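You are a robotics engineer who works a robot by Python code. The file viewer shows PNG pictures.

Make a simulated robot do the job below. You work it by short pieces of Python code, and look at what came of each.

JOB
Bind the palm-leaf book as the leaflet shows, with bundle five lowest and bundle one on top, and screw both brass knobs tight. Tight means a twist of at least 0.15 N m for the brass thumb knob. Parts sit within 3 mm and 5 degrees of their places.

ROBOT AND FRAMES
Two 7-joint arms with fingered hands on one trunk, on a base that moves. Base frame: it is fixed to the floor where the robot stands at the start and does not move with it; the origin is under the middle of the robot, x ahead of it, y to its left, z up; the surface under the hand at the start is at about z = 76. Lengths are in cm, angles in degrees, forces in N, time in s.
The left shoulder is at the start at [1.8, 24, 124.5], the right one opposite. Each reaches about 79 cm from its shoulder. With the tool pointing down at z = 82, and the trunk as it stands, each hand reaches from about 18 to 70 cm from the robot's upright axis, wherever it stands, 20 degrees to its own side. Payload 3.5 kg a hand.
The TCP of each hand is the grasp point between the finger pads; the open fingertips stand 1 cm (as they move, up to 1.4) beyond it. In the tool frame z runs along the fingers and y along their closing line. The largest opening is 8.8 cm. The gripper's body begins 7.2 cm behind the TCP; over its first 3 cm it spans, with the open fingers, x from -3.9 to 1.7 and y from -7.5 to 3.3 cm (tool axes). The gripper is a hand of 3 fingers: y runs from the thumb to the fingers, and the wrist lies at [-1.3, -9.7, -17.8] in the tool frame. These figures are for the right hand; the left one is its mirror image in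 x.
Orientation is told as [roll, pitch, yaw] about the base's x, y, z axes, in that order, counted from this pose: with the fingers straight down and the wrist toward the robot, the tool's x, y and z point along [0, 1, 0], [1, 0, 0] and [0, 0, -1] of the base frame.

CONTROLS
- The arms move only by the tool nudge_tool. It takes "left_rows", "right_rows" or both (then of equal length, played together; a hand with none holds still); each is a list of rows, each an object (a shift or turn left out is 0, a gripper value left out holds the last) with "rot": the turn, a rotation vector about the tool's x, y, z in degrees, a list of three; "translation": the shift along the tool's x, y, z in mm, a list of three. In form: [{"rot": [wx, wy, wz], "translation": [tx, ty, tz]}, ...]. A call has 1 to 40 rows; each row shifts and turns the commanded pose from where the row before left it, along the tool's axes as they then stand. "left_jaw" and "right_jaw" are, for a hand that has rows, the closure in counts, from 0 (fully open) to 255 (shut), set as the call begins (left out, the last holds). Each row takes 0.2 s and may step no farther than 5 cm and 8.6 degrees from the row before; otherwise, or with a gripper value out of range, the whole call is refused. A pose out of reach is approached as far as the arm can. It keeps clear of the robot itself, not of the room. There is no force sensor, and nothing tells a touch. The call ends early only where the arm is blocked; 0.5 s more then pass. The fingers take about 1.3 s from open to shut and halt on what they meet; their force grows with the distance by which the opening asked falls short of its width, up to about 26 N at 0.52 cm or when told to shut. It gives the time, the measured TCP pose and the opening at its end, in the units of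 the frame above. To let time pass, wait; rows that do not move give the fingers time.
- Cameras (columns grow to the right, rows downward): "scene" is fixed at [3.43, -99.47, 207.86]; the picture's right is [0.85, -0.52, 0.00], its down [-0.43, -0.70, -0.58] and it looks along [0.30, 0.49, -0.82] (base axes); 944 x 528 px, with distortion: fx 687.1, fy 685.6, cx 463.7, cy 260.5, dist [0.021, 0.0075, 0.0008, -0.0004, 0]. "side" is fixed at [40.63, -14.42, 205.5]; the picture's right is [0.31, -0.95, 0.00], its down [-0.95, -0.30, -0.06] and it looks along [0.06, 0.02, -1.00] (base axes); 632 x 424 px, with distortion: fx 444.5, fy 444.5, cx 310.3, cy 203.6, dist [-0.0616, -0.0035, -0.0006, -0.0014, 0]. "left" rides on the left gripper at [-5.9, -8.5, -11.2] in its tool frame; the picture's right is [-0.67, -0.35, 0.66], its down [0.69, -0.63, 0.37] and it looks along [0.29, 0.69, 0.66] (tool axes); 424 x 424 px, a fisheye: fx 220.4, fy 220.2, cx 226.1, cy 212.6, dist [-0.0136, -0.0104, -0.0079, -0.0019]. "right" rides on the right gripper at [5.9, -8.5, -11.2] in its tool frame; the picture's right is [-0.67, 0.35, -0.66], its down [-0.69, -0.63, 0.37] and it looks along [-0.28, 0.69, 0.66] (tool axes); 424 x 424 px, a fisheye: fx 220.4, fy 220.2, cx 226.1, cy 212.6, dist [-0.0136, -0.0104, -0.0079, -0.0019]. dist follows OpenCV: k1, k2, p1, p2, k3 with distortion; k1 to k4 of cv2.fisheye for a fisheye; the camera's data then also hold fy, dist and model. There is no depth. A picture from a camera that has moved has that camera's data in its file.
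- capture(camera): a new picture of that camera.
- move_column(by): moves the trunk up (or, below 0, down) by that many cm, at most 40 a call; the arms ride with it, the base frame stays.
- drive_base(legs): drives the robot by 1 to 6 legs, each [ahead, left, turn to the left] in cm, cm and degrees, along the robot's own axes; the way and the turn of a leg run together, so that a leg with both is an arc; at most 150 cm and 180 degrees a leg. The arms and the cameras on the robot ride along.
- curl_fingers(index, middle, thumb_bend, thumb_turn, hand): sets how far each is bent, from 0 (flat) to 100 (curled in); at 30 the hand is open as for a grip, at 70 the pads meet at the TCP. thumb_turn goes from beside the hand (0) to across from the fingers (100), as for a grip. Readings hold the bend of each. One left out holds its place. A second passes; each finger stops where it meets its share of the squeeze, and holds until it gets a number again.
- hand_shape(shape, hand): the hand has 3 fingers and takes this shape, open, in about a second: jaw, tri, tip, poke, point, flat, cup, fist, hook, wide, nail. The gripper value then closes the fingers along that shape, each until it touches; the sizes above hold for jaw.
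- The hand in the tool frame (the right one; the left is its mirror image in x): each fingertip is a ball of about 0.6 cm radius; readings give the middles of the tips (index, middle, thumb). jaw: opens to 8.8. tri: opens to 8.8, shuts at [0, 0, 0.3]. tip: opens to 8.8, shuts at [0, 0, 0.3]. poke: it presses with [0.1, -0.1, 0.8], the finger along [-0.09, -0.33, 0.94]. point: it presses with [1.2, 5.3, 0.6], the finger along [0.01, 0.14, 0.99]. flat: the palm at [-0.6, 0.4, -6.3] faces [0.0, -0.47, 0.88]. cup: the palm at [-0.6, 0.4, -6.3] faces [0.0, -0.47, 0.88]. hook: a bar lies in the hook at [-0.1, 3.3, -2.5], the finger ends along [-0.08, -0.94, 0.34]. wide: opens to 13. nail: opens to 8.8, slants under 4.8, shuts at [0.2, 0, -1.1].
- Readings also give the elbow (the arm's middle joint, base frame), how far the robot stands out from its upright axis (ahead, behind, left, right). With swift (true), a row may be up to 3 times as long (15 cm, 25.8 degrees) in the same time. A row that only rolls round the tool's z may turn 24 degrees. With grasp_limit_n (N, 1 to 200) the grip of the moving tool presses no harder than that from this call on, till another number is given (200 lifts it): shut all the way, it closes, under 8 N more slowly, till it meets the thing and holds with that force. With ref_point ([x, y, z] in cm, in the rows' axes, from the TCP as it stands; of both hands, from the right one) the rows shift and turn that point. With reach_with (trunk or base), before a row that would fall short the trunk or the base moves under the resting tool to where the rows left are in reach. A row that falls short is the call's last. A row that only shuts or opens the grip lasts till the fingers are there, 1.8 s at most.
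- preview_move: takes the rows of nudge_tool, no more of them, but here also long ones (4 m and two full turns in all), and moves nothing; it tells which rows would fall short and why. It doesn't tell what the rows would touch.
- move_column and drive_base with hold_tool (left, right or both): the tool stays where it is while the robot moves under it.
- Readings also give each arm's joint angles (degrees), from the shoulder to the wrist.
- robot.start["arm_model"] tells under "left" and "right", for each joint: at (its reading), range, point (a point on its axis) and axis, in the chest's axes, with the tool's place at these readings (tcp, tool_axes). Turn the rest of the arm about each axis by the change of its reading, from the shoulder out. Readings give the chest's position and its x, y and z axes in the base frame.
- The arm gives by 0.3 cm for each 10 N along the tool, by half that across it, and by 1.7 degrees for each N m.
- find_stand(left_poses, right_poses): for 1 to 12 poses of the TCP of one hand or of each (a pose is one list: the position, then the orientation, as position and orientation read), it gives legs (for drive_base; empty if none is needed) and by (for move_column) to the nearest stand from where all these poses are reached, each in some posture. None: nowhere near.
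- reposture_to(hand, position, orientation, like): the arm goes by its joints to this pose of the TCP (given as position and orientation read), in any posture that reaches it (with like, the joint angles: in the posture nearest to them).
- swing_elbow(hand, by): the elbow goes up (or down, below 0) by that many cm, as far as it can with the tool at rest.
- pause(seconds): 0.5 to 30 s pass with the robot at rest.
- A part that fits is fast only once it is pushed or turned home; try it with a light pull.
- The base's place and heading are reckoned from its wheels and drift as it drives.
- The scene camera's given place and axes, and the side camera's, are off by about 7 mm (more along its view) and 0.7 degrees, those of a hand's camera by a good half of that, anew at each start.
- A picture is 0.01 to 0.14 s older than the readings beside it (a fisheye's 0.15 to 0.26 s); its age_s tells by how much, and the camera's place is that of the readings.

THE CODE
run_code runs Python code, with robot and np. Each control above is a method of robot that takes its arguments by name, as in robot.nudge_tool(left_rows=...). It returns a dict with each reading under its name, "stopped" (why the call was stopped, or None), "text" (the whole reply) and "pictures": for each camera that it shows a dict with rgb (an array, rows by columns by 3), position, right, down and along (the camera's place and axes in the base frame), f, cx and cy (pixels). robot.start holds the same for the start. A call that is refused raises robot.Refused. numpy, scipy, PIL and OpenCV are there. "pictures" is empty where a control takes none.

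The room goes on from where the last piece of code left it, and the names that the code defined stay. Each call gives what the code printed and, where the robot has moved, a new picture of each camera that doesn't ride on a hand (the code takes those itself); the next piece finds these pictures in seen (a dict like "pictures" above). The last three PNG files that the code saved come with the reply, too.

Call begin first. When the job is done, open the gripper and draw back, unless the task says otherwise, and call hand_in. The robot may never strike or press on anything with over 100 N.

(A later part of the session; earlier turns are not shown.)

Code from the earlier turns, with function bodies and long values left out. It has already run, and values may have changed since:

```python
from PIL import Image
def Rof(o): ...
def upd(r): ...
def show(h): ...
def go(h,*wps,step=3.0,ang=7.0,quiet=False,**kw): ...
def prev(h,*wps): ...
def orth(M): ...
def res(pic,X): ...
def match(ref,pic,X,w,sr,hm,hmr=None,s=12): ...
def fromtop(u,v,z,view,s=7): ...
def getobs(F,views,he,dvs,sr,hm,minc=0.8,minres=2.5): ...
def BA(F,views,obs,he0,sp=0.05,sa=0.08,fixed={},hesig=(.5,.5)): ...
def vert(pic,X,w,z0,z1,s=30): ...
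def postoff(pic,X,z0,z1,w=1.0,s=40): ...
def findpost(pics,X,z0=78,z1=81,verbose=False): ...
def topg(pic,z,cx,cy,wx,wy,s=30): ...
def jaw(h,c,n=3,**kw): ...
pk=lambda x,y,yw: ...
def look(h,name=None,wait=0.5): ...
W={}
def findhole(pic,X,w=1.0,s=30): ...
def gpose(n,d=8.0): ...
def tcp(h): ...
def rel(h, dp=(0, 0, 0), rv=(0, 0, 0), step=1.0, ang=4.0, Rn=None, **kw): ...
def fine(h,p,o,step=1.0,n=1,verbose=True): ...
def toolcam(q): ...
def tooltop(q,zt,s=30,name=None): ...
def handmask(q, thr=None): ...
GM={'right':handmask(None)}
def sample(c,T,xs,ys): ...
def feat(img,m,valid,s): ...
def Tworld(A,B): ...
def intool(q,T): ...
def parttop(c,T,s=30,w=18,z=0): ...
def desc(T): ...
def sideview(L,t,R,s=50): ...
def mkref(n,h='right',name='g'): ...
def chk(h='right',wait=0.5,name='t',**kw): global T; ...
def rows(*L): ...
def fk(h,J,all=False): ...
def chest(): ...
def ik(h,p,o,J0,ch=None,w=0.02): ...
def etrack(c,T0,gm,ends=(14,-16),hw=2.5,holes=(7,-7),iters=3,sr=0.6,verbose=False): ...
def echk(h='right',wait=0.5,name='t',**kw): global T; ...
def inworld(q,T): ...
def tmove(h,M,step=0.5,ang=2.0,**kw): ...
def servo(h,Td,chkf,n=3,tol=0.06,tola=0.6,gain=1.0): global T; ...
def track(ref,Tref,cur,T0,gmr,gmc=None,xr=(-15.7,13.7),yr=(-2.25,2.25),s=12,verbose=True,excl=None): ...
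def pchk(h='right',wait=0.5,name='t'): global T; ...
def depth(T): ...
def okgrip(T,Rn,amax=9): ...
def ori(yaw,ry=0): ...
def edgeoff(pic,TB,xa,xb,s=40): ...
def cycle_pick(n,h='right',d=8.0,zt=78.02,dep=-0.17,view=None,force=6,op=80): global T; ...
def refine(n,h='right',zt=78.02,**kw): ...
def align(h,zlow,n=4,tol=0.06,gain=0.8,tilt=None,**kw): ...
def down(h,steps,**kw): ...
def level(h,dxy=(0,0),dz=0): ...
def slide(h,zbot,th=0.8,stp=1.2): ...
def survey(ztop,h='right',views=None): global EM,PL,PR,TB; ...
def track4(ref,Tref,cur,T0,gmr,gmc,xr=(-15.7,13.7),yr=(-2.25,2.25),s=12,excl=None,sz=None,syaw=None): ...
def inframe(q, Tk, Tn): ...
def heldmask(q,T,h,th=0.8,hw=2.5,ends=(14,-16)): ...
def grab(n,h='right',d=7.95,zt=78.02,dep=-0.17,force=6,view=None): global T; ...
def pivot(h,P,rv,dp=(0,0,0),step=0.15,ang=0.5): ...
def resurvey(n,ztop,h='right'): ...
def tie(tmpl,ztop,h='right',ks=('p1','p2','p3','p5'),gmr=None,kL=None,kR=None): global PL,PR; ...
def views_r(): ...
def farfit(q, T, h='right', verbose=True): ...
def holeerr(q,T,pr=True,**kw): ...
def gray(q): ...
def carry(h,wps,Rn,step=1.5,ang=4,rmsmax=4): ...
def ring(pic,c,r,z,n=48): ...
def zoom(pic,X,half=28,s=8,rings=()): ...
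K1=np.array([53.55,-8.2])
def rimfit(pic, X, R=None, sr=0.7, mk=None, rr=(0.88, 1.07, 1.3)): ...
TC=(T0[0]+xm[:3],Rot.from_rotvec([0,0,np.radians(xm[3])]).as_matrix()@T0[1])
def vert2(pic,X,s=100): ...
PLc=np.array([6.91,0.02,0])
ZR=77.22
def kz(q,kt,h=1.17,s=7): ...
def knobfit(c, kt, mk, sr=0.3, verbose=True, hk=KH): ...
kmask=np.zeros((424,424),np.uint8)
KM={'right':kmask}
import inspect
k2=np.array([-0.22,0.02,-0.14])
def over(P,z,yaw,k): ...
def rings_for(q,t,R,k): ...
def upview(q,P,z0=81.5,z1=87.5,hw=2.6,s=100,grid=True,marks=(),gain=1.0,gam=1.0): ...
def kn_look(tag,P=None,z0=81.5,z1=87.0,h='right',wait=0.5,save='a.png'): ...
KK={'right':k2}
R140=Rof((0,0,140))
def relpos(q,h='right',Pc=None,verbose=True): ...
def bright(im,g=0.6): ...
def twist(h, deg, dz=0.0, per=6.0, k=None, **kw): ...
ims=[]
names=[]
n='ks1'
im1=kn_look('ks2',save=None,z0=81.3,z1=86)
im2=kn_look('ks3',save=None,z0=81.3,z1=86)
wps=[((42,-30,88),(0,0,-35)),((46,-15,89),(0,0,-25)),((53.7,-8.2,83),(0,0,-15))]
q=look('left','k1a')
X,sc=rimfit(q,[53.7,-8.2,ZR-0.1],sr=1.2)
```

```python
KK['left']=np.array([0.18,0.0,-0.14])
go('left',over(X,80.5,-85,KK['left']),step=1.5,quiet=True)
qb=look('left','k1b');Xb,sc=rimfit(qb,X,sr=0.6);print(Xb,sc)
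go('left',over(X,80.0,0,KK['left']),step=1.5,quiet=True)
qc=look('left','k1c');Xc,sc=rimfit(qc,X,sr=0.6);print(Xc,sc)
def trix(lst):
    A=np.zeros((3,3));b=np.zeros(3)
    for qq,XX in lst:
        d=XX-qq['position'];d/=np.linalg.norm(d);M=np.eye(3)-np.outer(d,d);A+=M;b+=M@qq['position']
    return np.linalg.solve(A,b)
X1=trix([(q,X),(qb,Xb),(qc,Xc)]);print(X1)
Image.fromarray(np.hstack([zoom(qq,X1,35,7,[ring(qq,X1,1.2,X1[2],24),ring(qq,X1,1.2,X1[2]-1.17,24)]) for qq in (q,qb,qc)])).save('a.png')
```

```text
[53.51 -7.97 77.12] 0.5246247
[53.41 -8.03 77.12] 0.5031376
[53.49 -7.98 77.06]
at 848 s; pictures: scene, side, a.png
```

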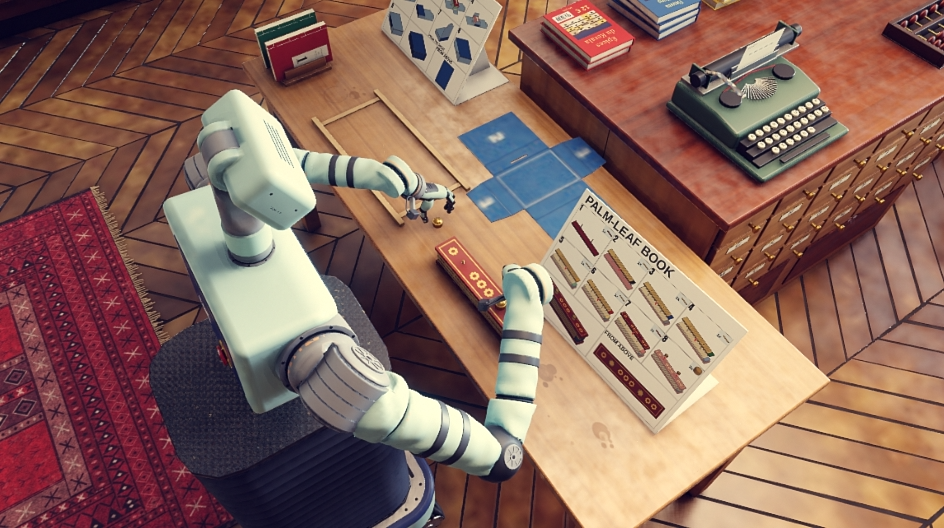

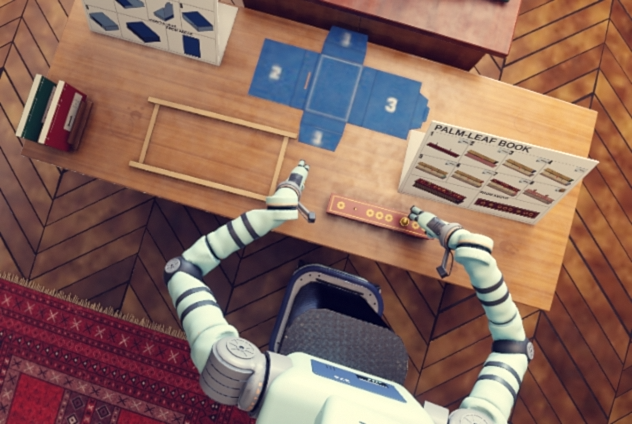

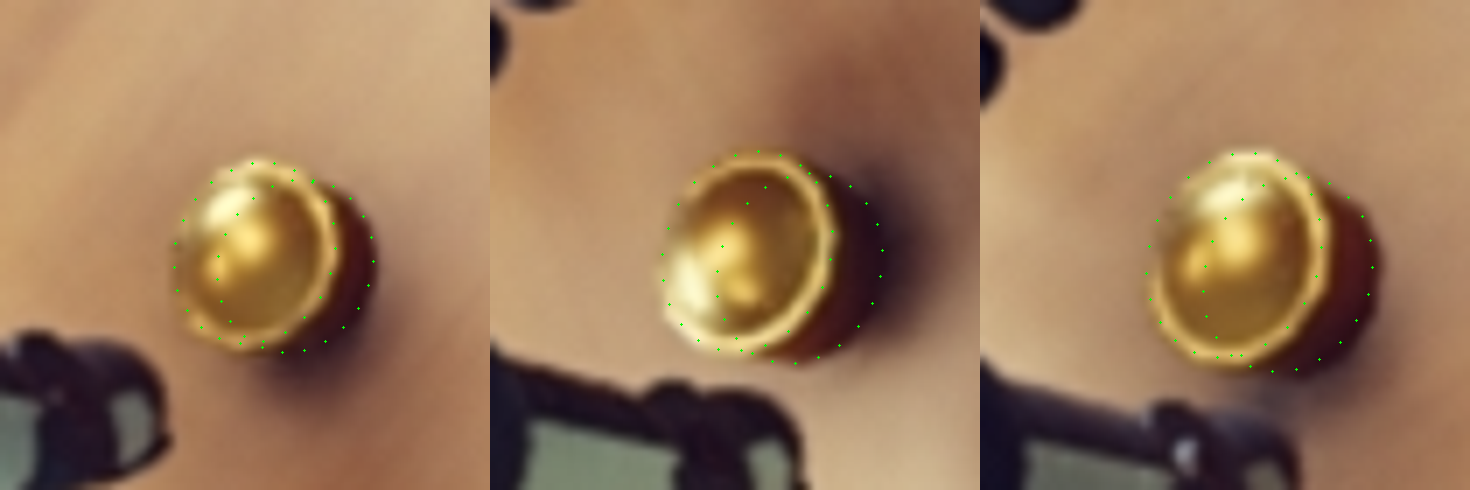

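```python
jaw('left',135)
p,o=over(X1,77.5,0,KK['left'])
go('left',(p,o),step=0.8,quiet=True)
p[2]=77.08;fine('left',p,o,step=0.3)
q=look('left','k1d');Xd,sc=rimfit(q,X1,sr=0.5,mk=GM['left']*0);t,R=q['tcp'];print(Xd,sc,'in tool',R.T@(Xd-t),t)
Image.fromarray(np.hstack([np.asarray(Image.fromarray(q['rgb']).resize((560,560))),kz(q,R.T@(Xd-t))])).save('a.png')
```

```text
jaw 135 gap 4.17 [[-0.5, 2.56, 0.28], [0.91, 2.71, 0.28], [-0.03, -2.7, 0.23]] [51.0, 51.0, 51.0, 100.0]
fine [53.66 -8.03 76.93] [ 0.22  0.12 -0.03] err [ 0.17  0.14 -0.15] read [53.48, -8.22, 76.98] [0.2, 0.0, 0.0]
[53.51 -7.82 77.06] 0.45728508 in tool [ 0.21 -0.14 -0.12] [53.65 -8.04 76.93]
at 852 s; pictures: scene, side, a.png
```

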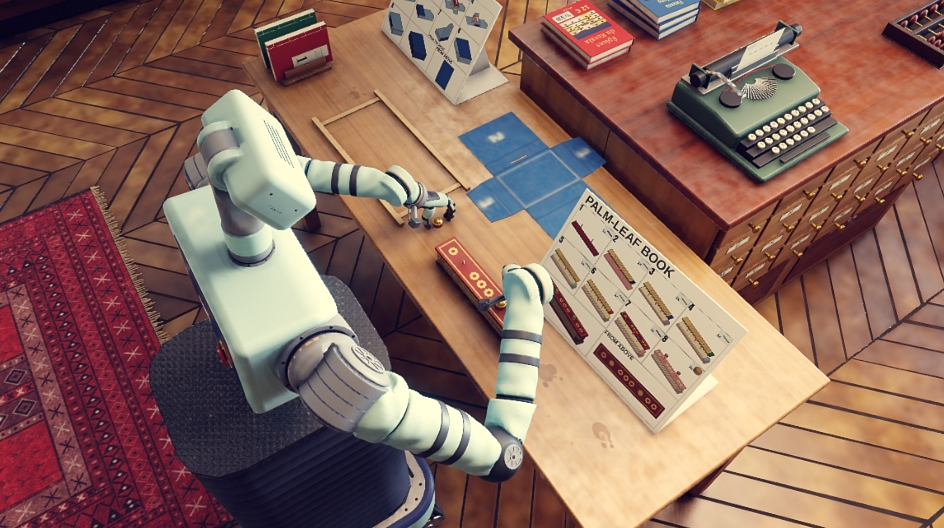

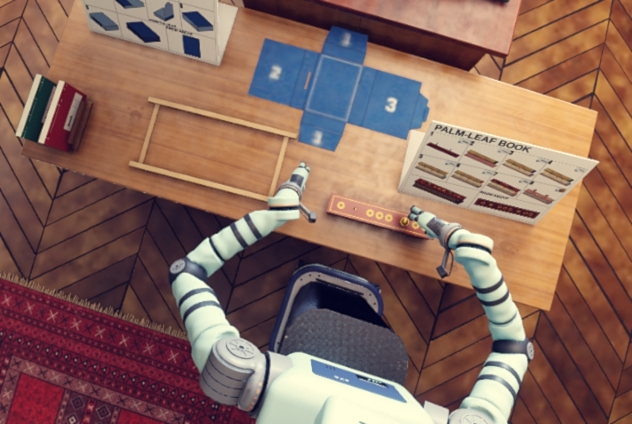

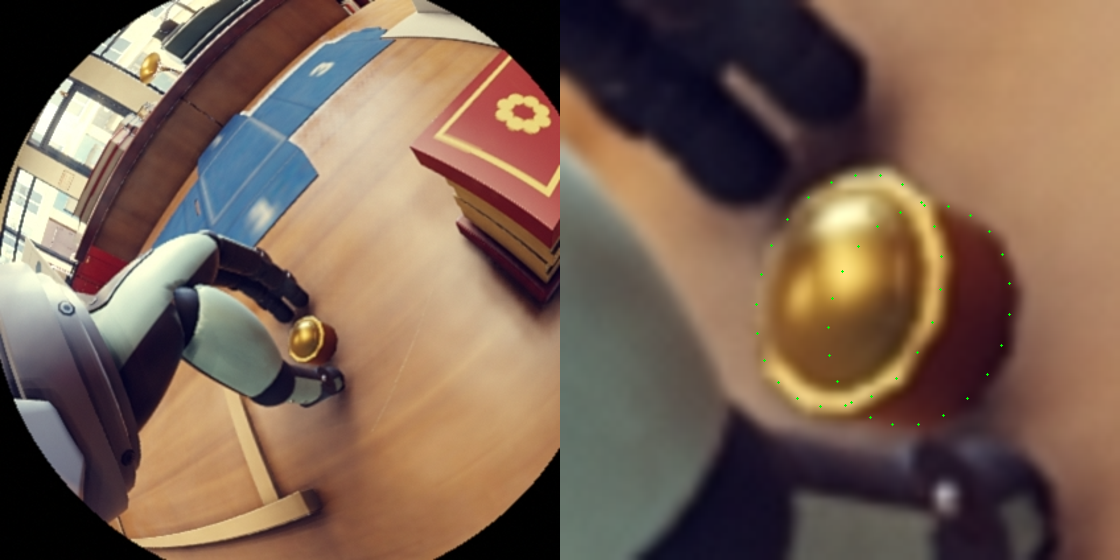

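```python
R0=Rof((0,0,0))
rel('left',(-0.08,0,0.08),step=0.1,Rn=R0)
jaw('left',175,grasp_limit_n=10)
jaw('left',255,n=6,grasp_limit_n=10)
qa=look('left','k1e')
rel('left',(0,0,2.5),step=0.6,Rn=R0);show('left')
qb=look('left','k1f')
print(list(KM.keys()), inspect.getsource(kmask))
Image.fromarray(np.hstack([kz(qq,KK['left']) for qq in (qa,qb)])).save('a.png')
```

```text
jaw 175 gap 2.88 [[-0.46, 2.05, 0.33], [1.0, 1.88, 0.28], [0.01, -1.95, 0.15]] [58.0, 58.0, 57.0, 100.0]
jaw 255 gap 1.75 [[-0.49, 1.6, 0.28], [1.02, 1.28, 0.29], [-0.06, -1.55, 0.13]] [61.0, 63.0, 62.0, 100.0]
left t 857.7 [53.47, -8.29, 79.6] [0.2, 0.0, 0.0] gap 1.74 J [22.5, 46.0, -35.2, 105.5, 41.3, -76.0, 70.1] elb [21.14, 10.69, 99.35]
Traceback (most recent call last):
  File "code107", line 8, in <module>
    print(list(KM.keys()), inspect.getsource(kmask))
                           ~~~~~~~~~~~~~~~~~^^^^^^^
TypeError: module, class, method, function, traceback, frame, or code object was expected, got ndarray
at 858 s; pictures: scene, side
```

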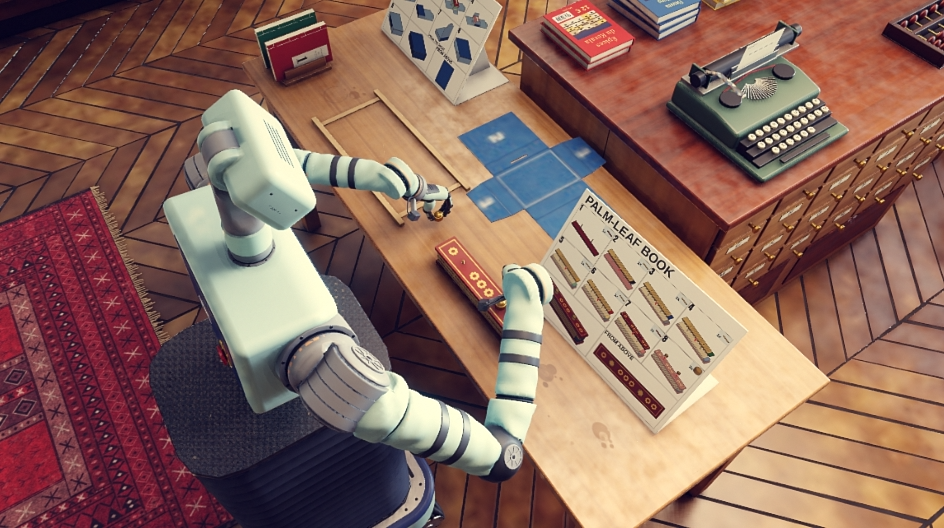

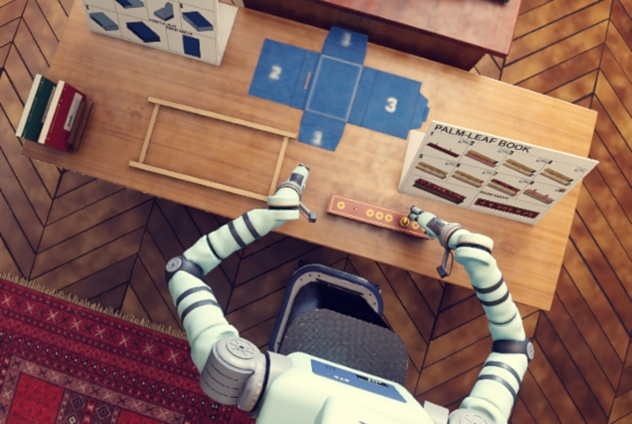

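```python
KK['left']=np.array([0.2,-0.05,-0.07])
Image.fromarray(np.hstack([kz(qq,KK['left']) for qq in (qa,qb)])).save('b.png')
PLw=TC[0]+TC[1]@PLc
jaw('right',200)
wr=[((43,-38,91),(0,0,45)),((41.8,-35.2,88),(0,0,39)),((41.8,-35.2,80.7),(0,0,39))]
prev('right',*wr);go('right',*wr,step=2.5)
wl=[((53,-9,87),(0,0,-10)),((50.3,-20,87.5),(0,0,-45)),over(PLw,86.3,-60,KK['left'])]
prev('left',*wl);go('left',*wl,step=2.0,ang=5)
im=kn_look('lp1',P=PLw,h='left',z0=81.3,z1=87.8,save=None)
Image.fromarray(im).resize((1056,780),Image.BICUBIC).save('a.png')
relpos(W['lp1'],'left',PLc)
Image.fromarray(np.hstack([np.asarray(Image.fromarray(W[n]['rgb']).resize((640,640))) for n in ('lp1','lp1o')])).save('c.png')
```

```text
jaw 200 gap 2.01 [[0.5, 1.53, 0.34], [-0.92, 1.52, 0.39], [0.0, -1.56, 0.23]] [62.0, 62.0, 61.0, 100.0]
every row is in reach
right fingertips at the last pose, as now bent (base frame): [[42.6, -33.9, 80.3], [43.5, -35.0, 80.3], [40.6, -36.2, 80.4]]
right t 861.9 [41.66, -35.26, 80.6] [-0.3, 0.1, 39.0] gap 1.94 J [22.7, 24.8, -48.8, 116.4, 40.3, -85.4, 48.4] elb [20.52, -66.57, 92.81]
every row is in reach
left fingertips at the last pose, as now bent (base frame): [[50.4, -27.0, 86.1], [51.4, -26.0, 86.0], [49.2, -23.9, 86.2]]
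left t 865.5 [50.06, -25.48, 86.5] [0.2, -0.4, -60.3] gap 1.73 J [41.8, 42.2, -47.4, 107.4, 75.0, -70.0, 18.6] elb [29.78, 7.22, 102.39]
lp1 tcp [ 50.18 -25.43  86.31] [  0.05  -0.4  -60.29] knob [ 50.33 -25.29  86.38] gap 1.82 [[-0.42, 1.49, 0.31], [0.87, 1.28, 0.42], [0.01, -1.64, 0.19]]
view dir [ 0.91 -0.42] right [-0.42 -0.91  0.  ] elev 53
view dir [0.87 0.5 ] right [ 0.5  -0.87  0.  ] elev 20
  knob rim - post foot [ 0.22 -0.27  4.18] cover dx [ 0.07  0.23 -0.05  0.48] err 0.86
at 866 s; pictures: scene, side, b.png, a.png, c.png
```

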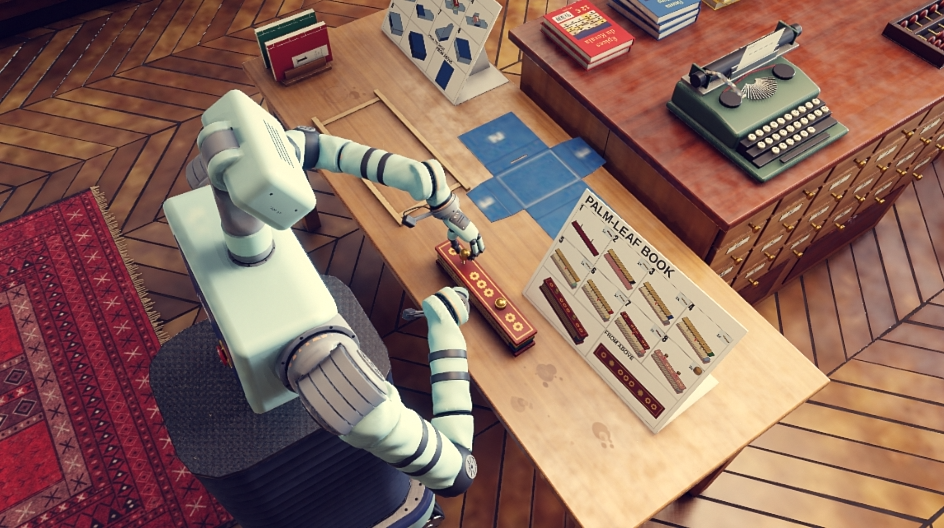

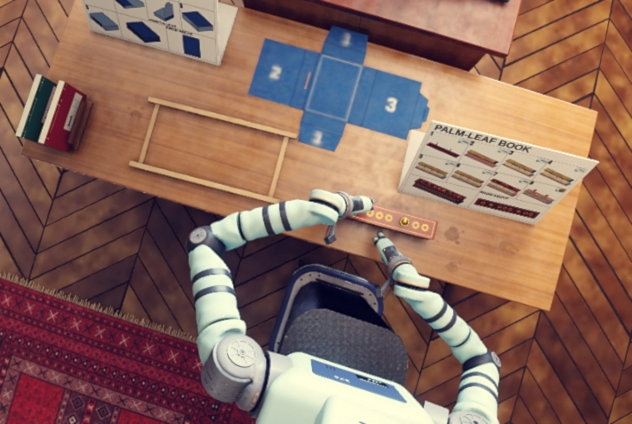

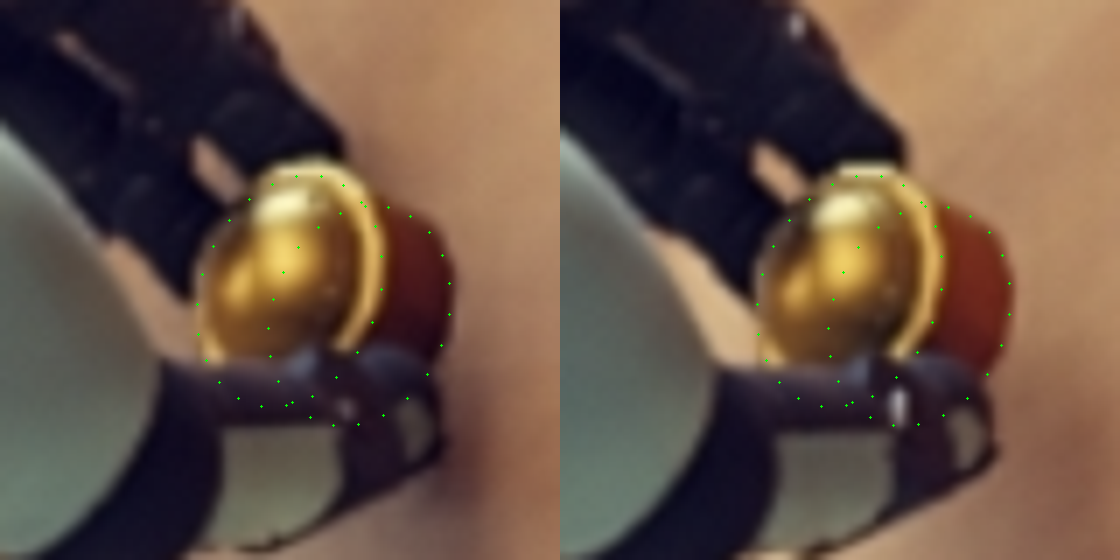

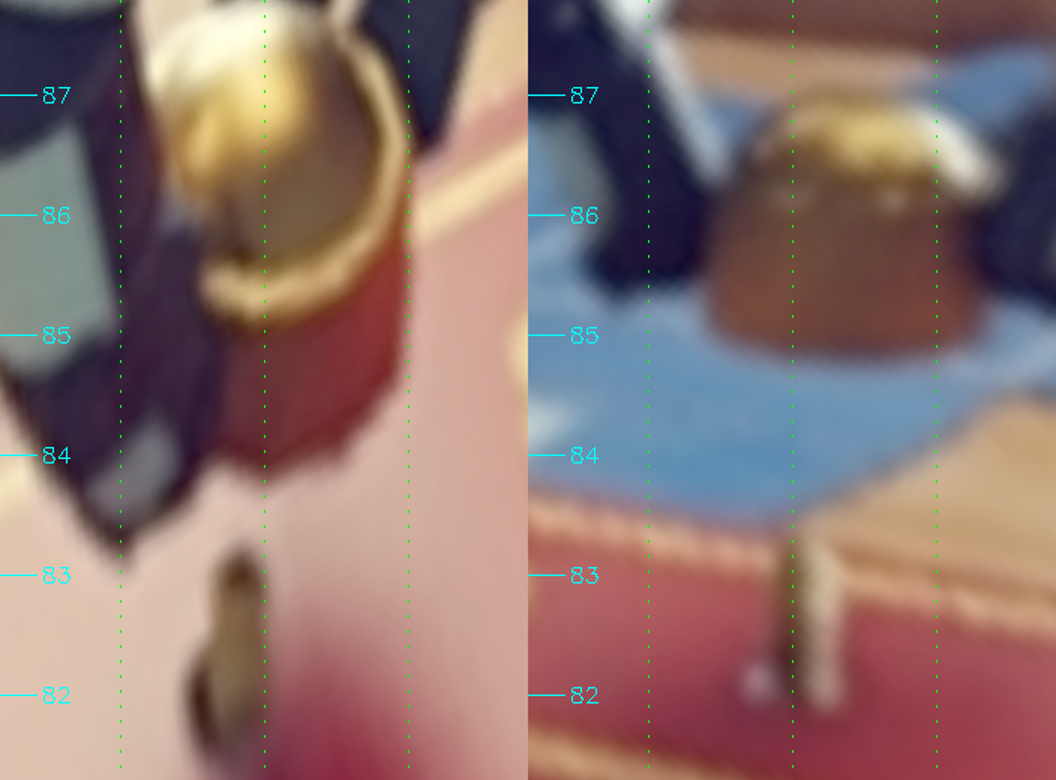

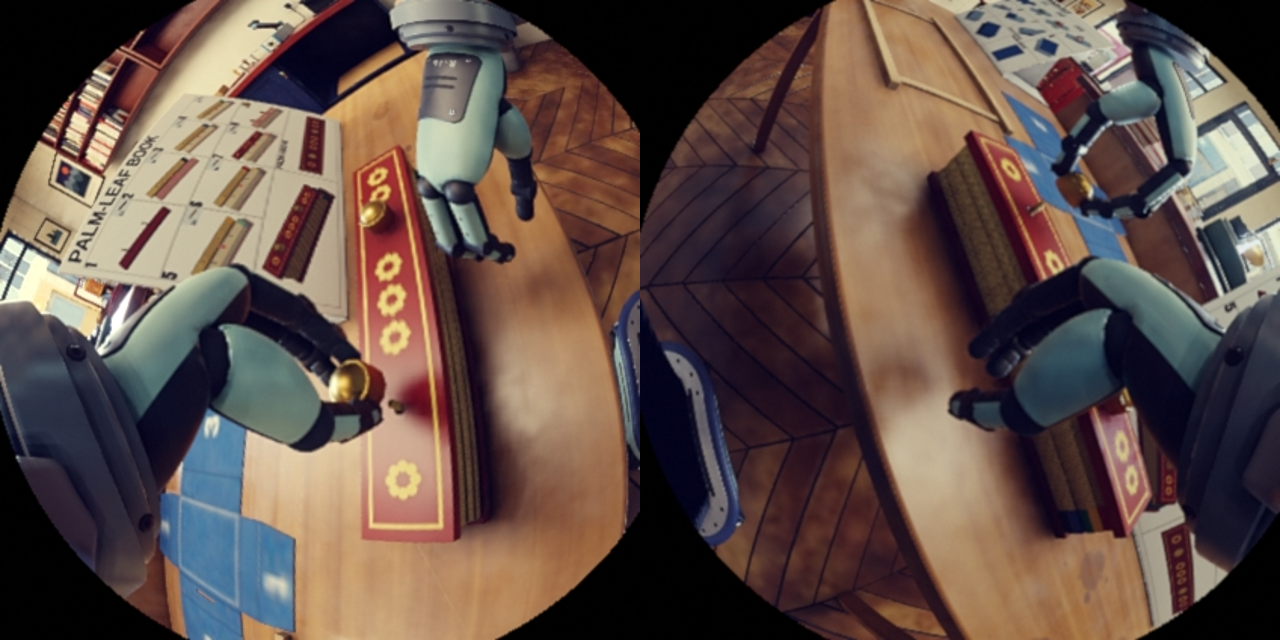

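```python
KK['left']=np.array([0.15,0.0,-0.1])
Rl=Rof((0,0,-60))
rel('left',(-0.1,0.3,-1.35),rv=(0,0.3,0),step=0.5,Rn=Rl)
im=kn_look('lp2',P=PLw,h='left',z0=81.3,z1=86.8,save=None)
Image.fromarray(im).resize((1056,660),Image.BICUBIC).save('a.png')
relpos(W['lp2'],'left',PLc)
```

```text
lp2 tcp [ 49.97 -25.06  85.  ] [ -0.14   0.19 -60.21] knob [ 50.1  -24.98  85.09] gap 1.82 [[-0.42, 1.49, 0.31], [0.87, 1.28, 0.42], [0.01, -1.64, 0.19]]
view dir [ 0.9  -0.44] right [-0.44 -0.9   0.  ] elev 50
view dir [0.87 0.5 ] right [ 0.5  -0.87  0.  ] elev 20
  knob rim - post foot [-0.05  0.02  2.99] cover dx [ 0.11  0.24 -0.14  0.49] err 0.91
at 868 s; pictures: scene, side, a.png
```

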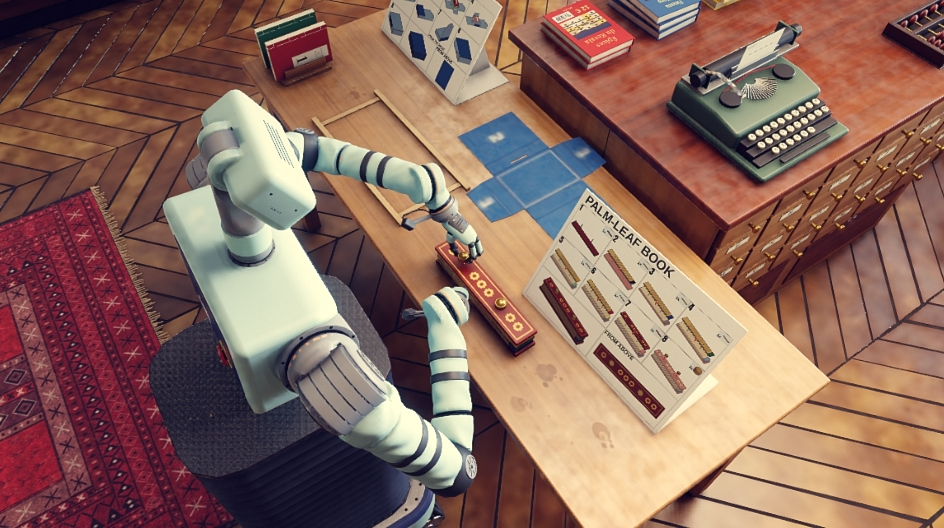

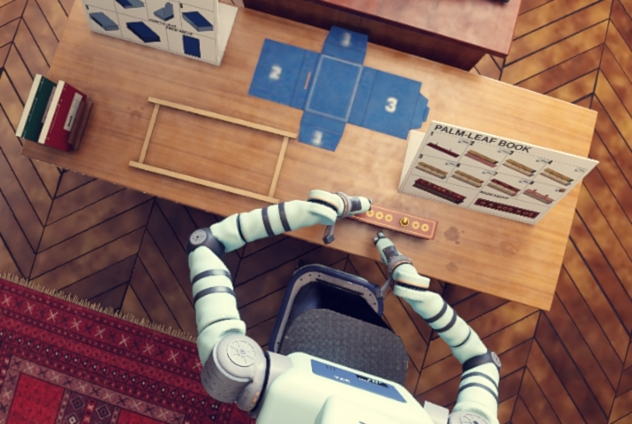

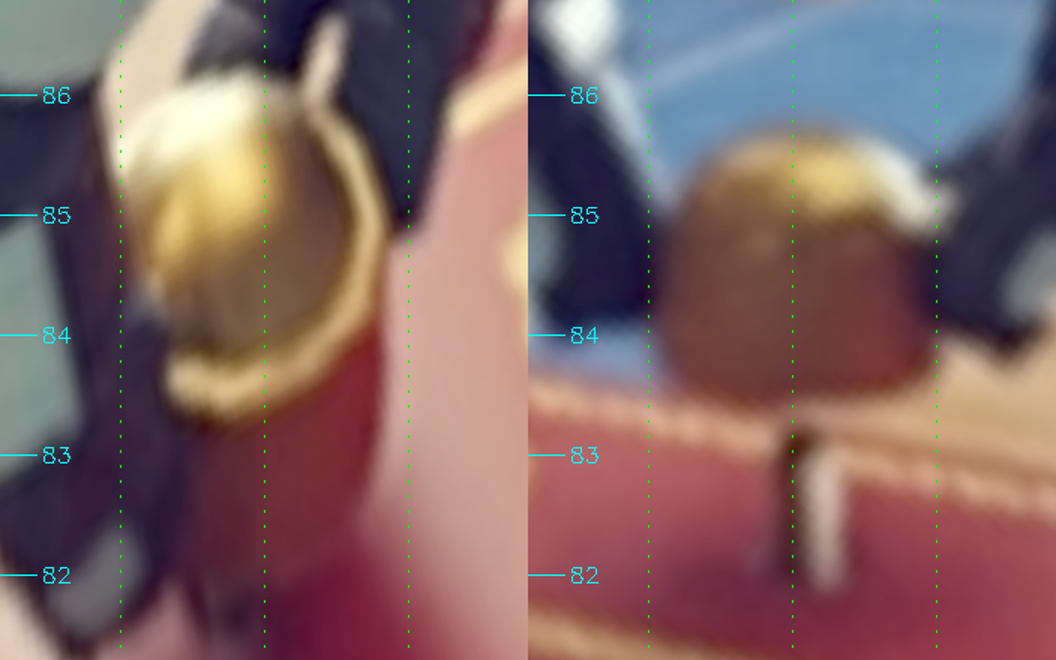

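```python
ims=[]
rel('left',(0.1,-0.02,-0.45),step=0.2,Rn=Rl)
ims.append(kn_look('lp3',P=PLw,h='left',z0=81.3,z1=86,save=None));relpos(W['lp3'],'left',PLc)
rel('left',(0,0,-0.45),step=0.12,Rn=Rl)
ims.append(kn_look('lp4',P=PLw,h='left',z0=81.3,z1=86,save=None));relpos(W['lp4'],'left',PLc)
Image.fromarray(np.vstack(ims)).resize((1056,1128),Image.BICUBIC).save('a.png')
Image.fromarray(bright(np.hstack([kz(W[n],KK['left'],s=6) for n in ['lp2','lp3','lp4']]))).save('b.png')
```

```text
lp3 tcp [ 50.1  -25.12  84.56] [ -0.3    0.19 -60.22] knob [ 50.23 -25.05  84.66] gap 1.82 [[-0.42, 1.49, 0.31], [0.87, 1.28, 0.42], [0.01, -1.64, 0.19]]
view dir [ 0.9  -0.44] right [-0.44 -0.9   0.  ] elev 49
view dir [0.87 0.5 ] right [ 0.5  -0.87  0.  ] elev 20
  knob rim - post foot [0.04 0.07 2.58] cover dx [ 0.16  0.13 -0.17  0.53] err 0.87
lp4 tcp [ 50.07 -25.02  84.11] [ -0.15   0.11 -60.28] knob [ 50.2  -24.95  84.21] gap 1.82 [[-0.42, 1.49, 0.31], [0.87, 1.28, 0.42], [0.01, -1.64, 0.19]]
view dir [ 0.89 -0.45] right [-0.45 -0.89  0.  ] elev 48
view dir [0.87 0.5 ] right [ 0.5  -0.87  0.  ] elev 20
  knob rim - post foot [0.   0.06 2.09] cover dx [ 0.16  0.23 -0.13  0.47] err 0.89
at 871 s; pictures: scene, side, a.png, b.png
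```

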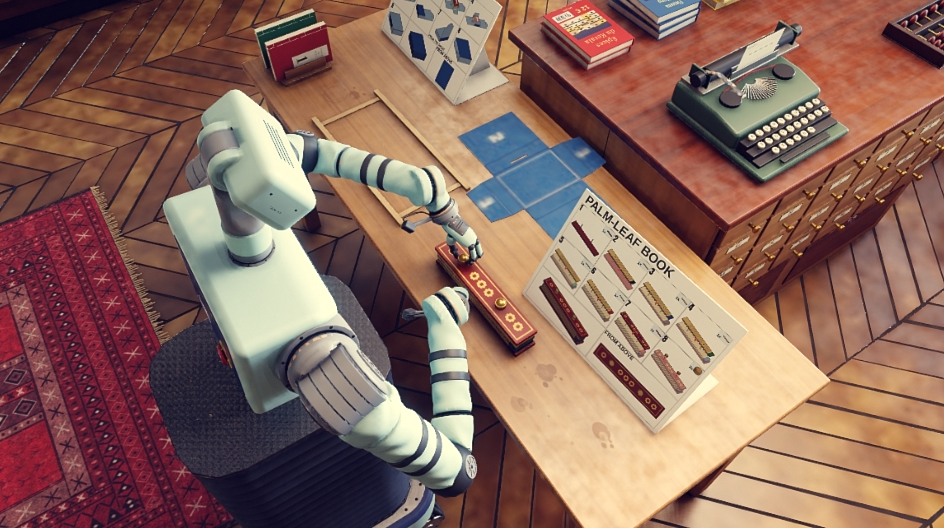

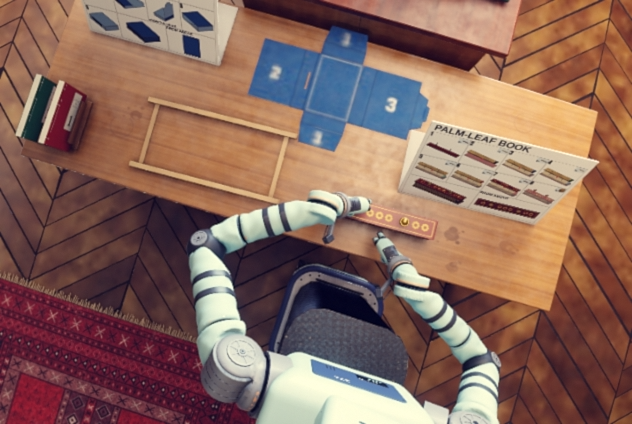

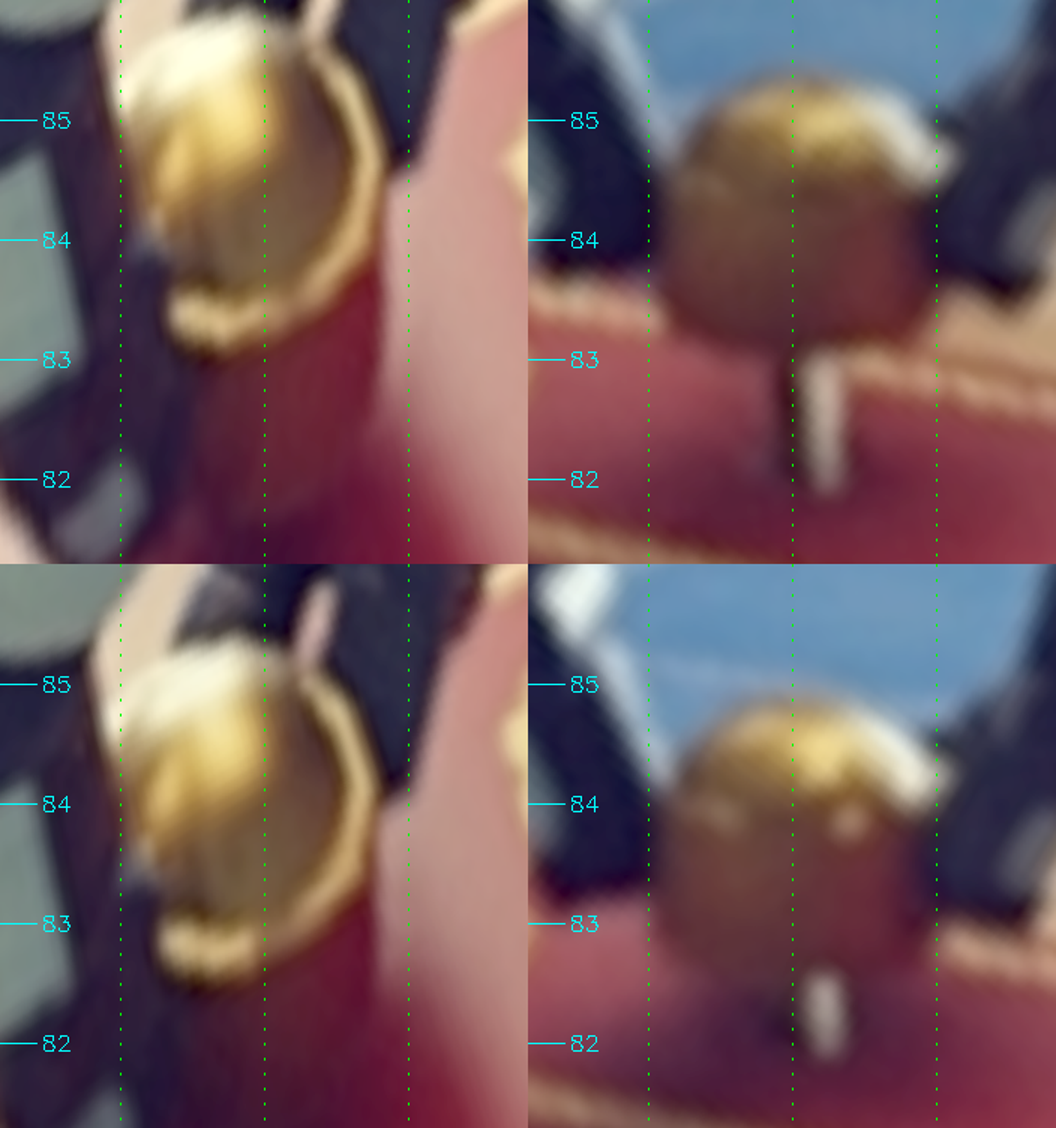

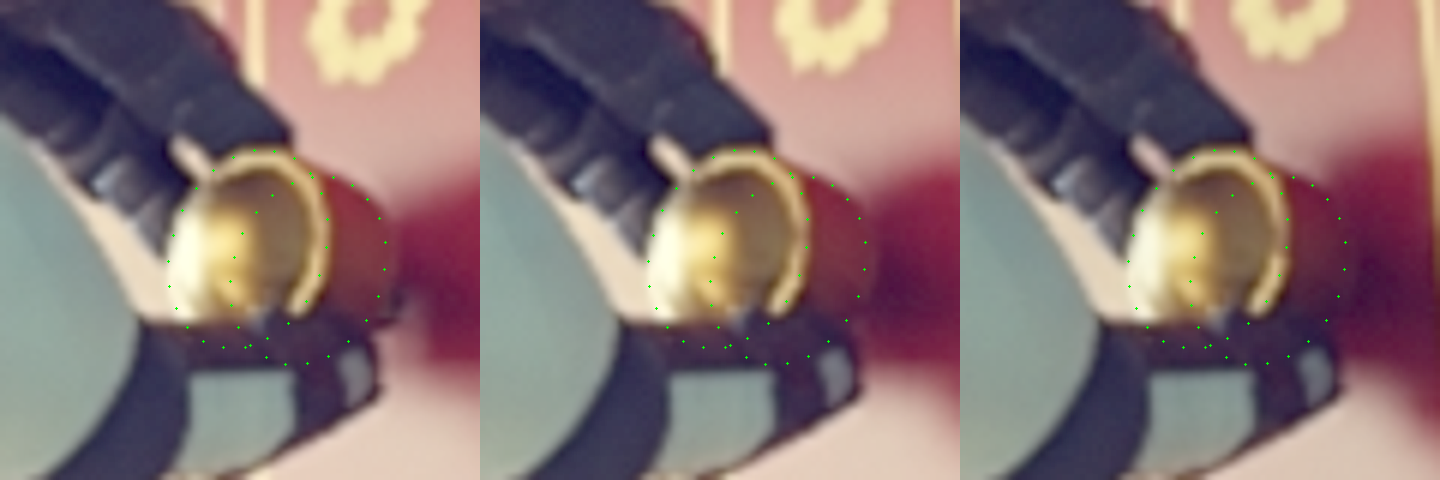

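```python
ims=[]
rel('left',(0.04,-0.08,-0.3),step=0.1,Rn=Rl)
ims.append(kn_look('lp5',P=PLw,h='left',z0=81.3,z1=86,save=None));relpos(W['lp5'],'left',PLc)
rel('left',(0,0,-0.25),step=0.08,Rn=Rl)
ims.append(kn_look('lp6',P=PLw,h='left',z0=81.3,z1=86,save=None));relpos(W['lp6'],'left',PLc)
Image.fromarray(np.vstack(ims)).resize((1056,1128),Image.BICUBIC).save('a.png')
Image.fromarray(bright(np.hstack([kz(W[n],KK['left'],s=6) for n in ['lp4','lp5','lp6']]))).save('b.png')
```

```text
lp5 tcp [ 49.94 -25.15  83.85] [ -0.2    0.11 -60.32] knob [ 50.07 -25.08  83.95] gap 1.82 [[-0.42, 1.49, 0.31], [0.87, 1.28, 0.42], [0.01, -1.64, 0.19]]
view dir [ 0.9  -0.43] right [-0.43 -0.9   0.  ] elev 47
view dir [0.87 0.5 ] right [ 0.5  -0.87  0.  ] elev 20
  knob rim - post foot [0.03 0.   1.77] cover dx [-0.01  0.16 -0.07  0.43] err 0.87
lp6 tcp [ 49.95 -25.13  83.54] [ -0.14   0.15 -60.29] knob [ 50.08 -25.05  83.64] gap 1.82 [[-0.42, 1.49, 0.31], [0.84, 1.24, 0.36], [0.01, -1.64, 0.19]]
view dir [ 0.9  -0.43] right [-0.43 -0.9   0.  ] elev 46
view dir [0.87 0.5 ] right [ 0.5  -0.87  0.  ] elev 20
  knob rim - post foot [0.01 0.02 1.54] cover dx [ 0.03  0.17 -0.15  0.47] err 0.93
at 874 s; pictures: scene, side, a.png, b.png
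```

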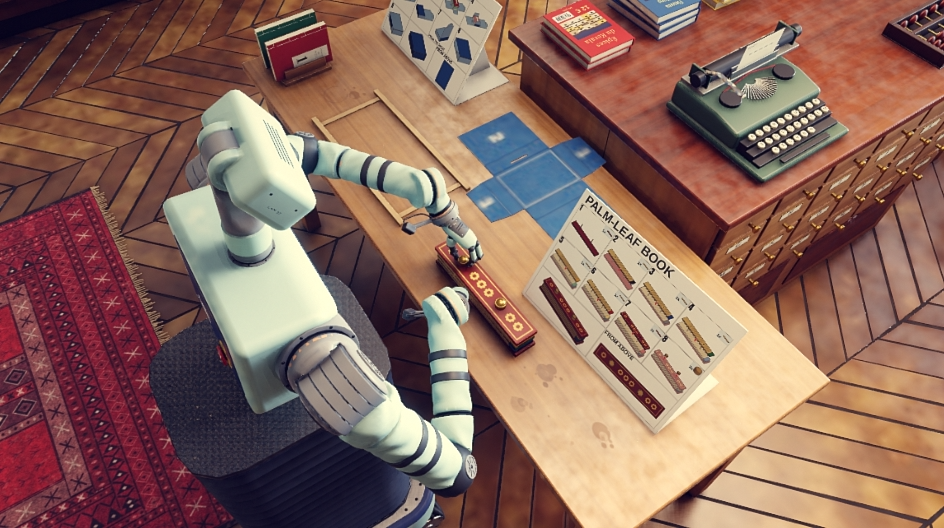

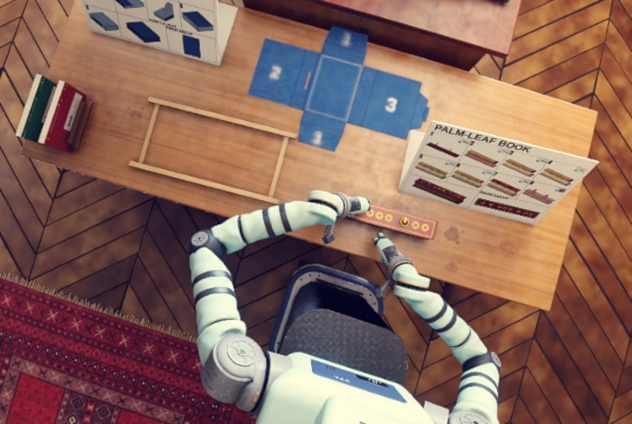

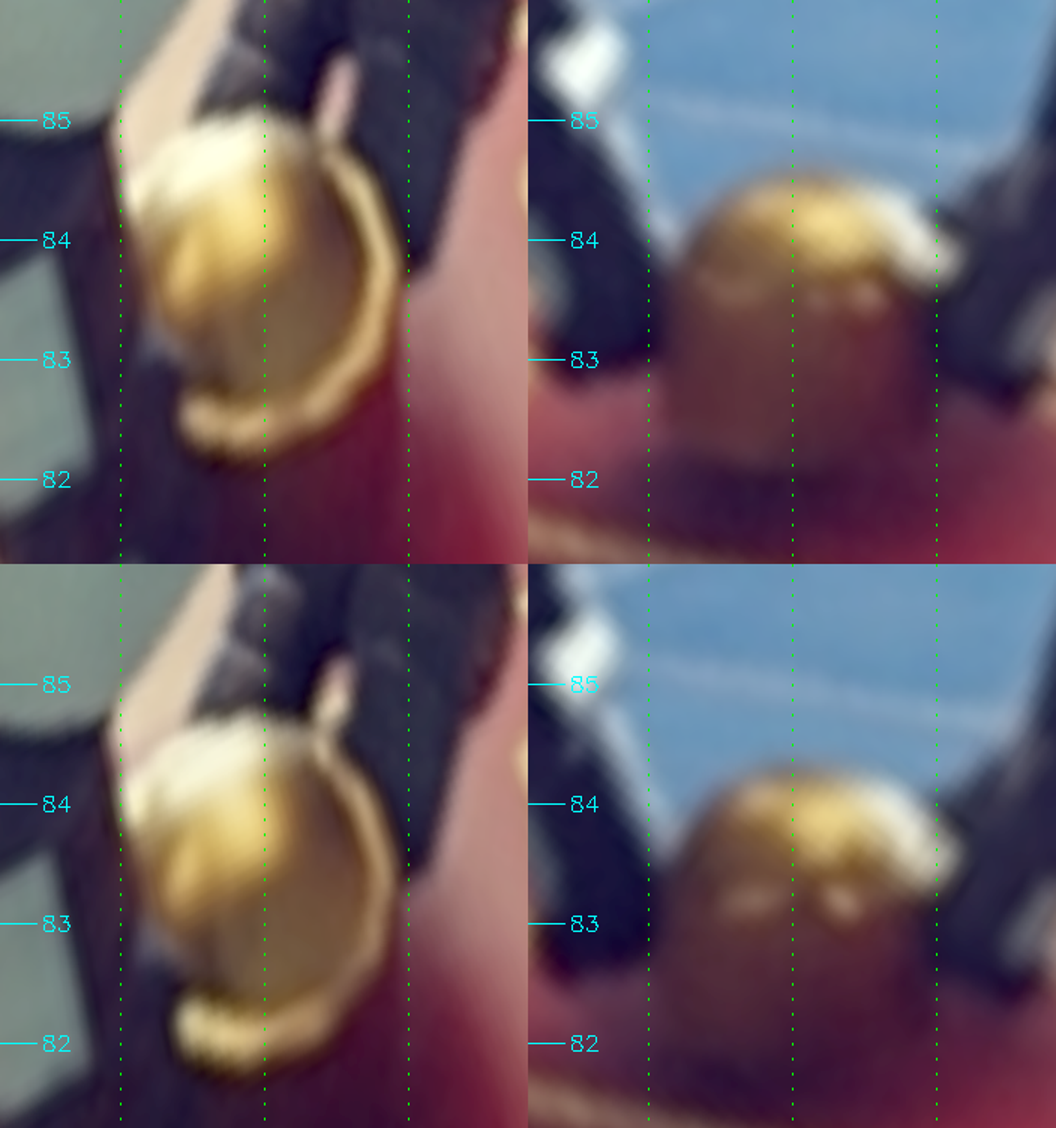

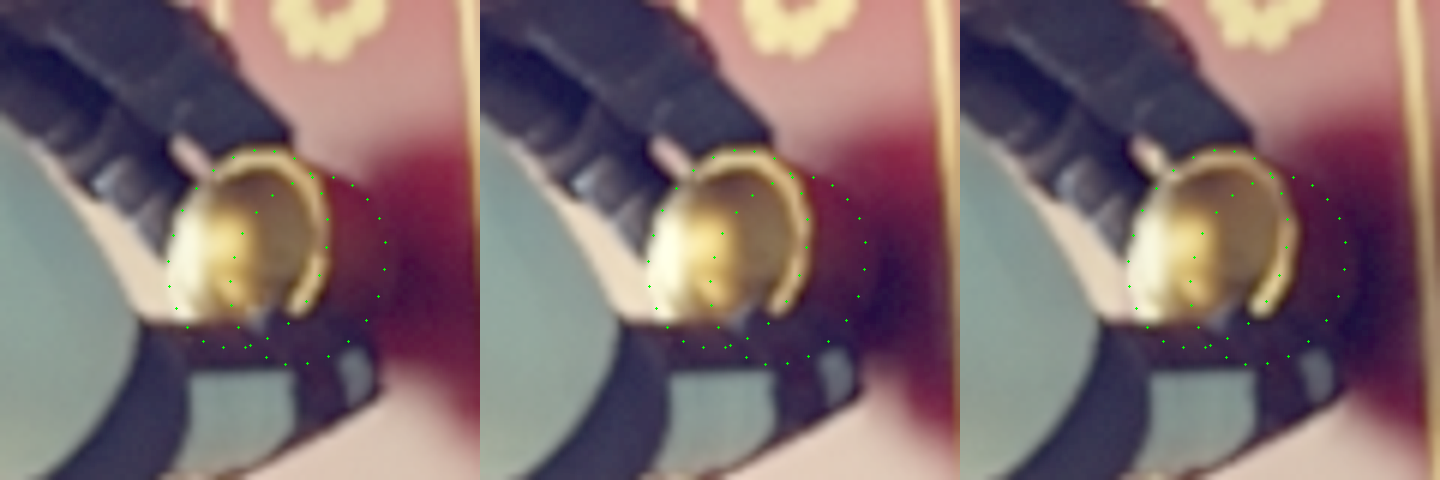

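```python
ims=[]
twist('left',80,0.05,per=5)
ims.append(kn_look('ls1',P=PLw,h='left',z0=81.3,z1=86,save=None));relpos(W['ls1'],'left',PLc)
jaw('left',135,n=4)
twist('left',-80,-2.0,per=8)
ims.append(kn_look('ls2',P=PLw,h='left',z0=81.3,z1=86,save=None));relpos(W['ls2'],'left',PLc)
Image.fromarray(np.vstack(ims)).resize((1056,1128),Image.BICUBIC).save('a.png')
Image.fromarray(np.hstack([np.asarray(Image.fromarray(W[n]['rgb']).resize((640,640))) for n in ('ls2','ls2o')])).save('c.png')
```

```text
ls1 tcp [ 50.04 -25.04  83.42] [  -0.15   -0.31 -140.19] knob [ 50.14 -25.15  83.52] gap 1.79 [[-0.53, 1.54, 0.28], [0.95, 1.24, 0.29], [-0.05, -1.53, 0.13]]
view dir [-0.26 -0.97] right [-0.97  0.26  0.  ] elev 46
view dir [0.87 0.5 ] right [ 0.5  -0.87  0.  ] elev 20
  knob rim - post foot [0.02 0.06 1.59] cover dx [ 0.03  0.03 -0.33  0.16] err 0.84
jaw 135 gap 4.03 [[-0.64, 2.7, 0.31], [0.94, 2.78, 0.25], [0.13, -2.71, 0.26]] [51.0, 51.0, 53.0, 100.0]
ls2 tcp [ 49.91 -24.99  85.48] [ -0.39  -0.17 -60.11] knob [ 50.04 -24.91  85.58] gap 4.03 [[-0.64, 2.7, 0.31], [0.94, 2.78, 0.25], [0.08, -2.71, 0.21]]
view dir [ 0.89 -0.45] right [-0.45 -0.89  0.  ] elev 51
view dir [0.87 0.5 ] right [ 0.5  -0.87  0.  ] elev 20
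  knob rim - post foot [-0.04  0.09  3.49] cover dx [ 0.03  0.24 -0.16  0.42] err 0.88
at 883 s; pictures: scene, side, a.png, c.png
```

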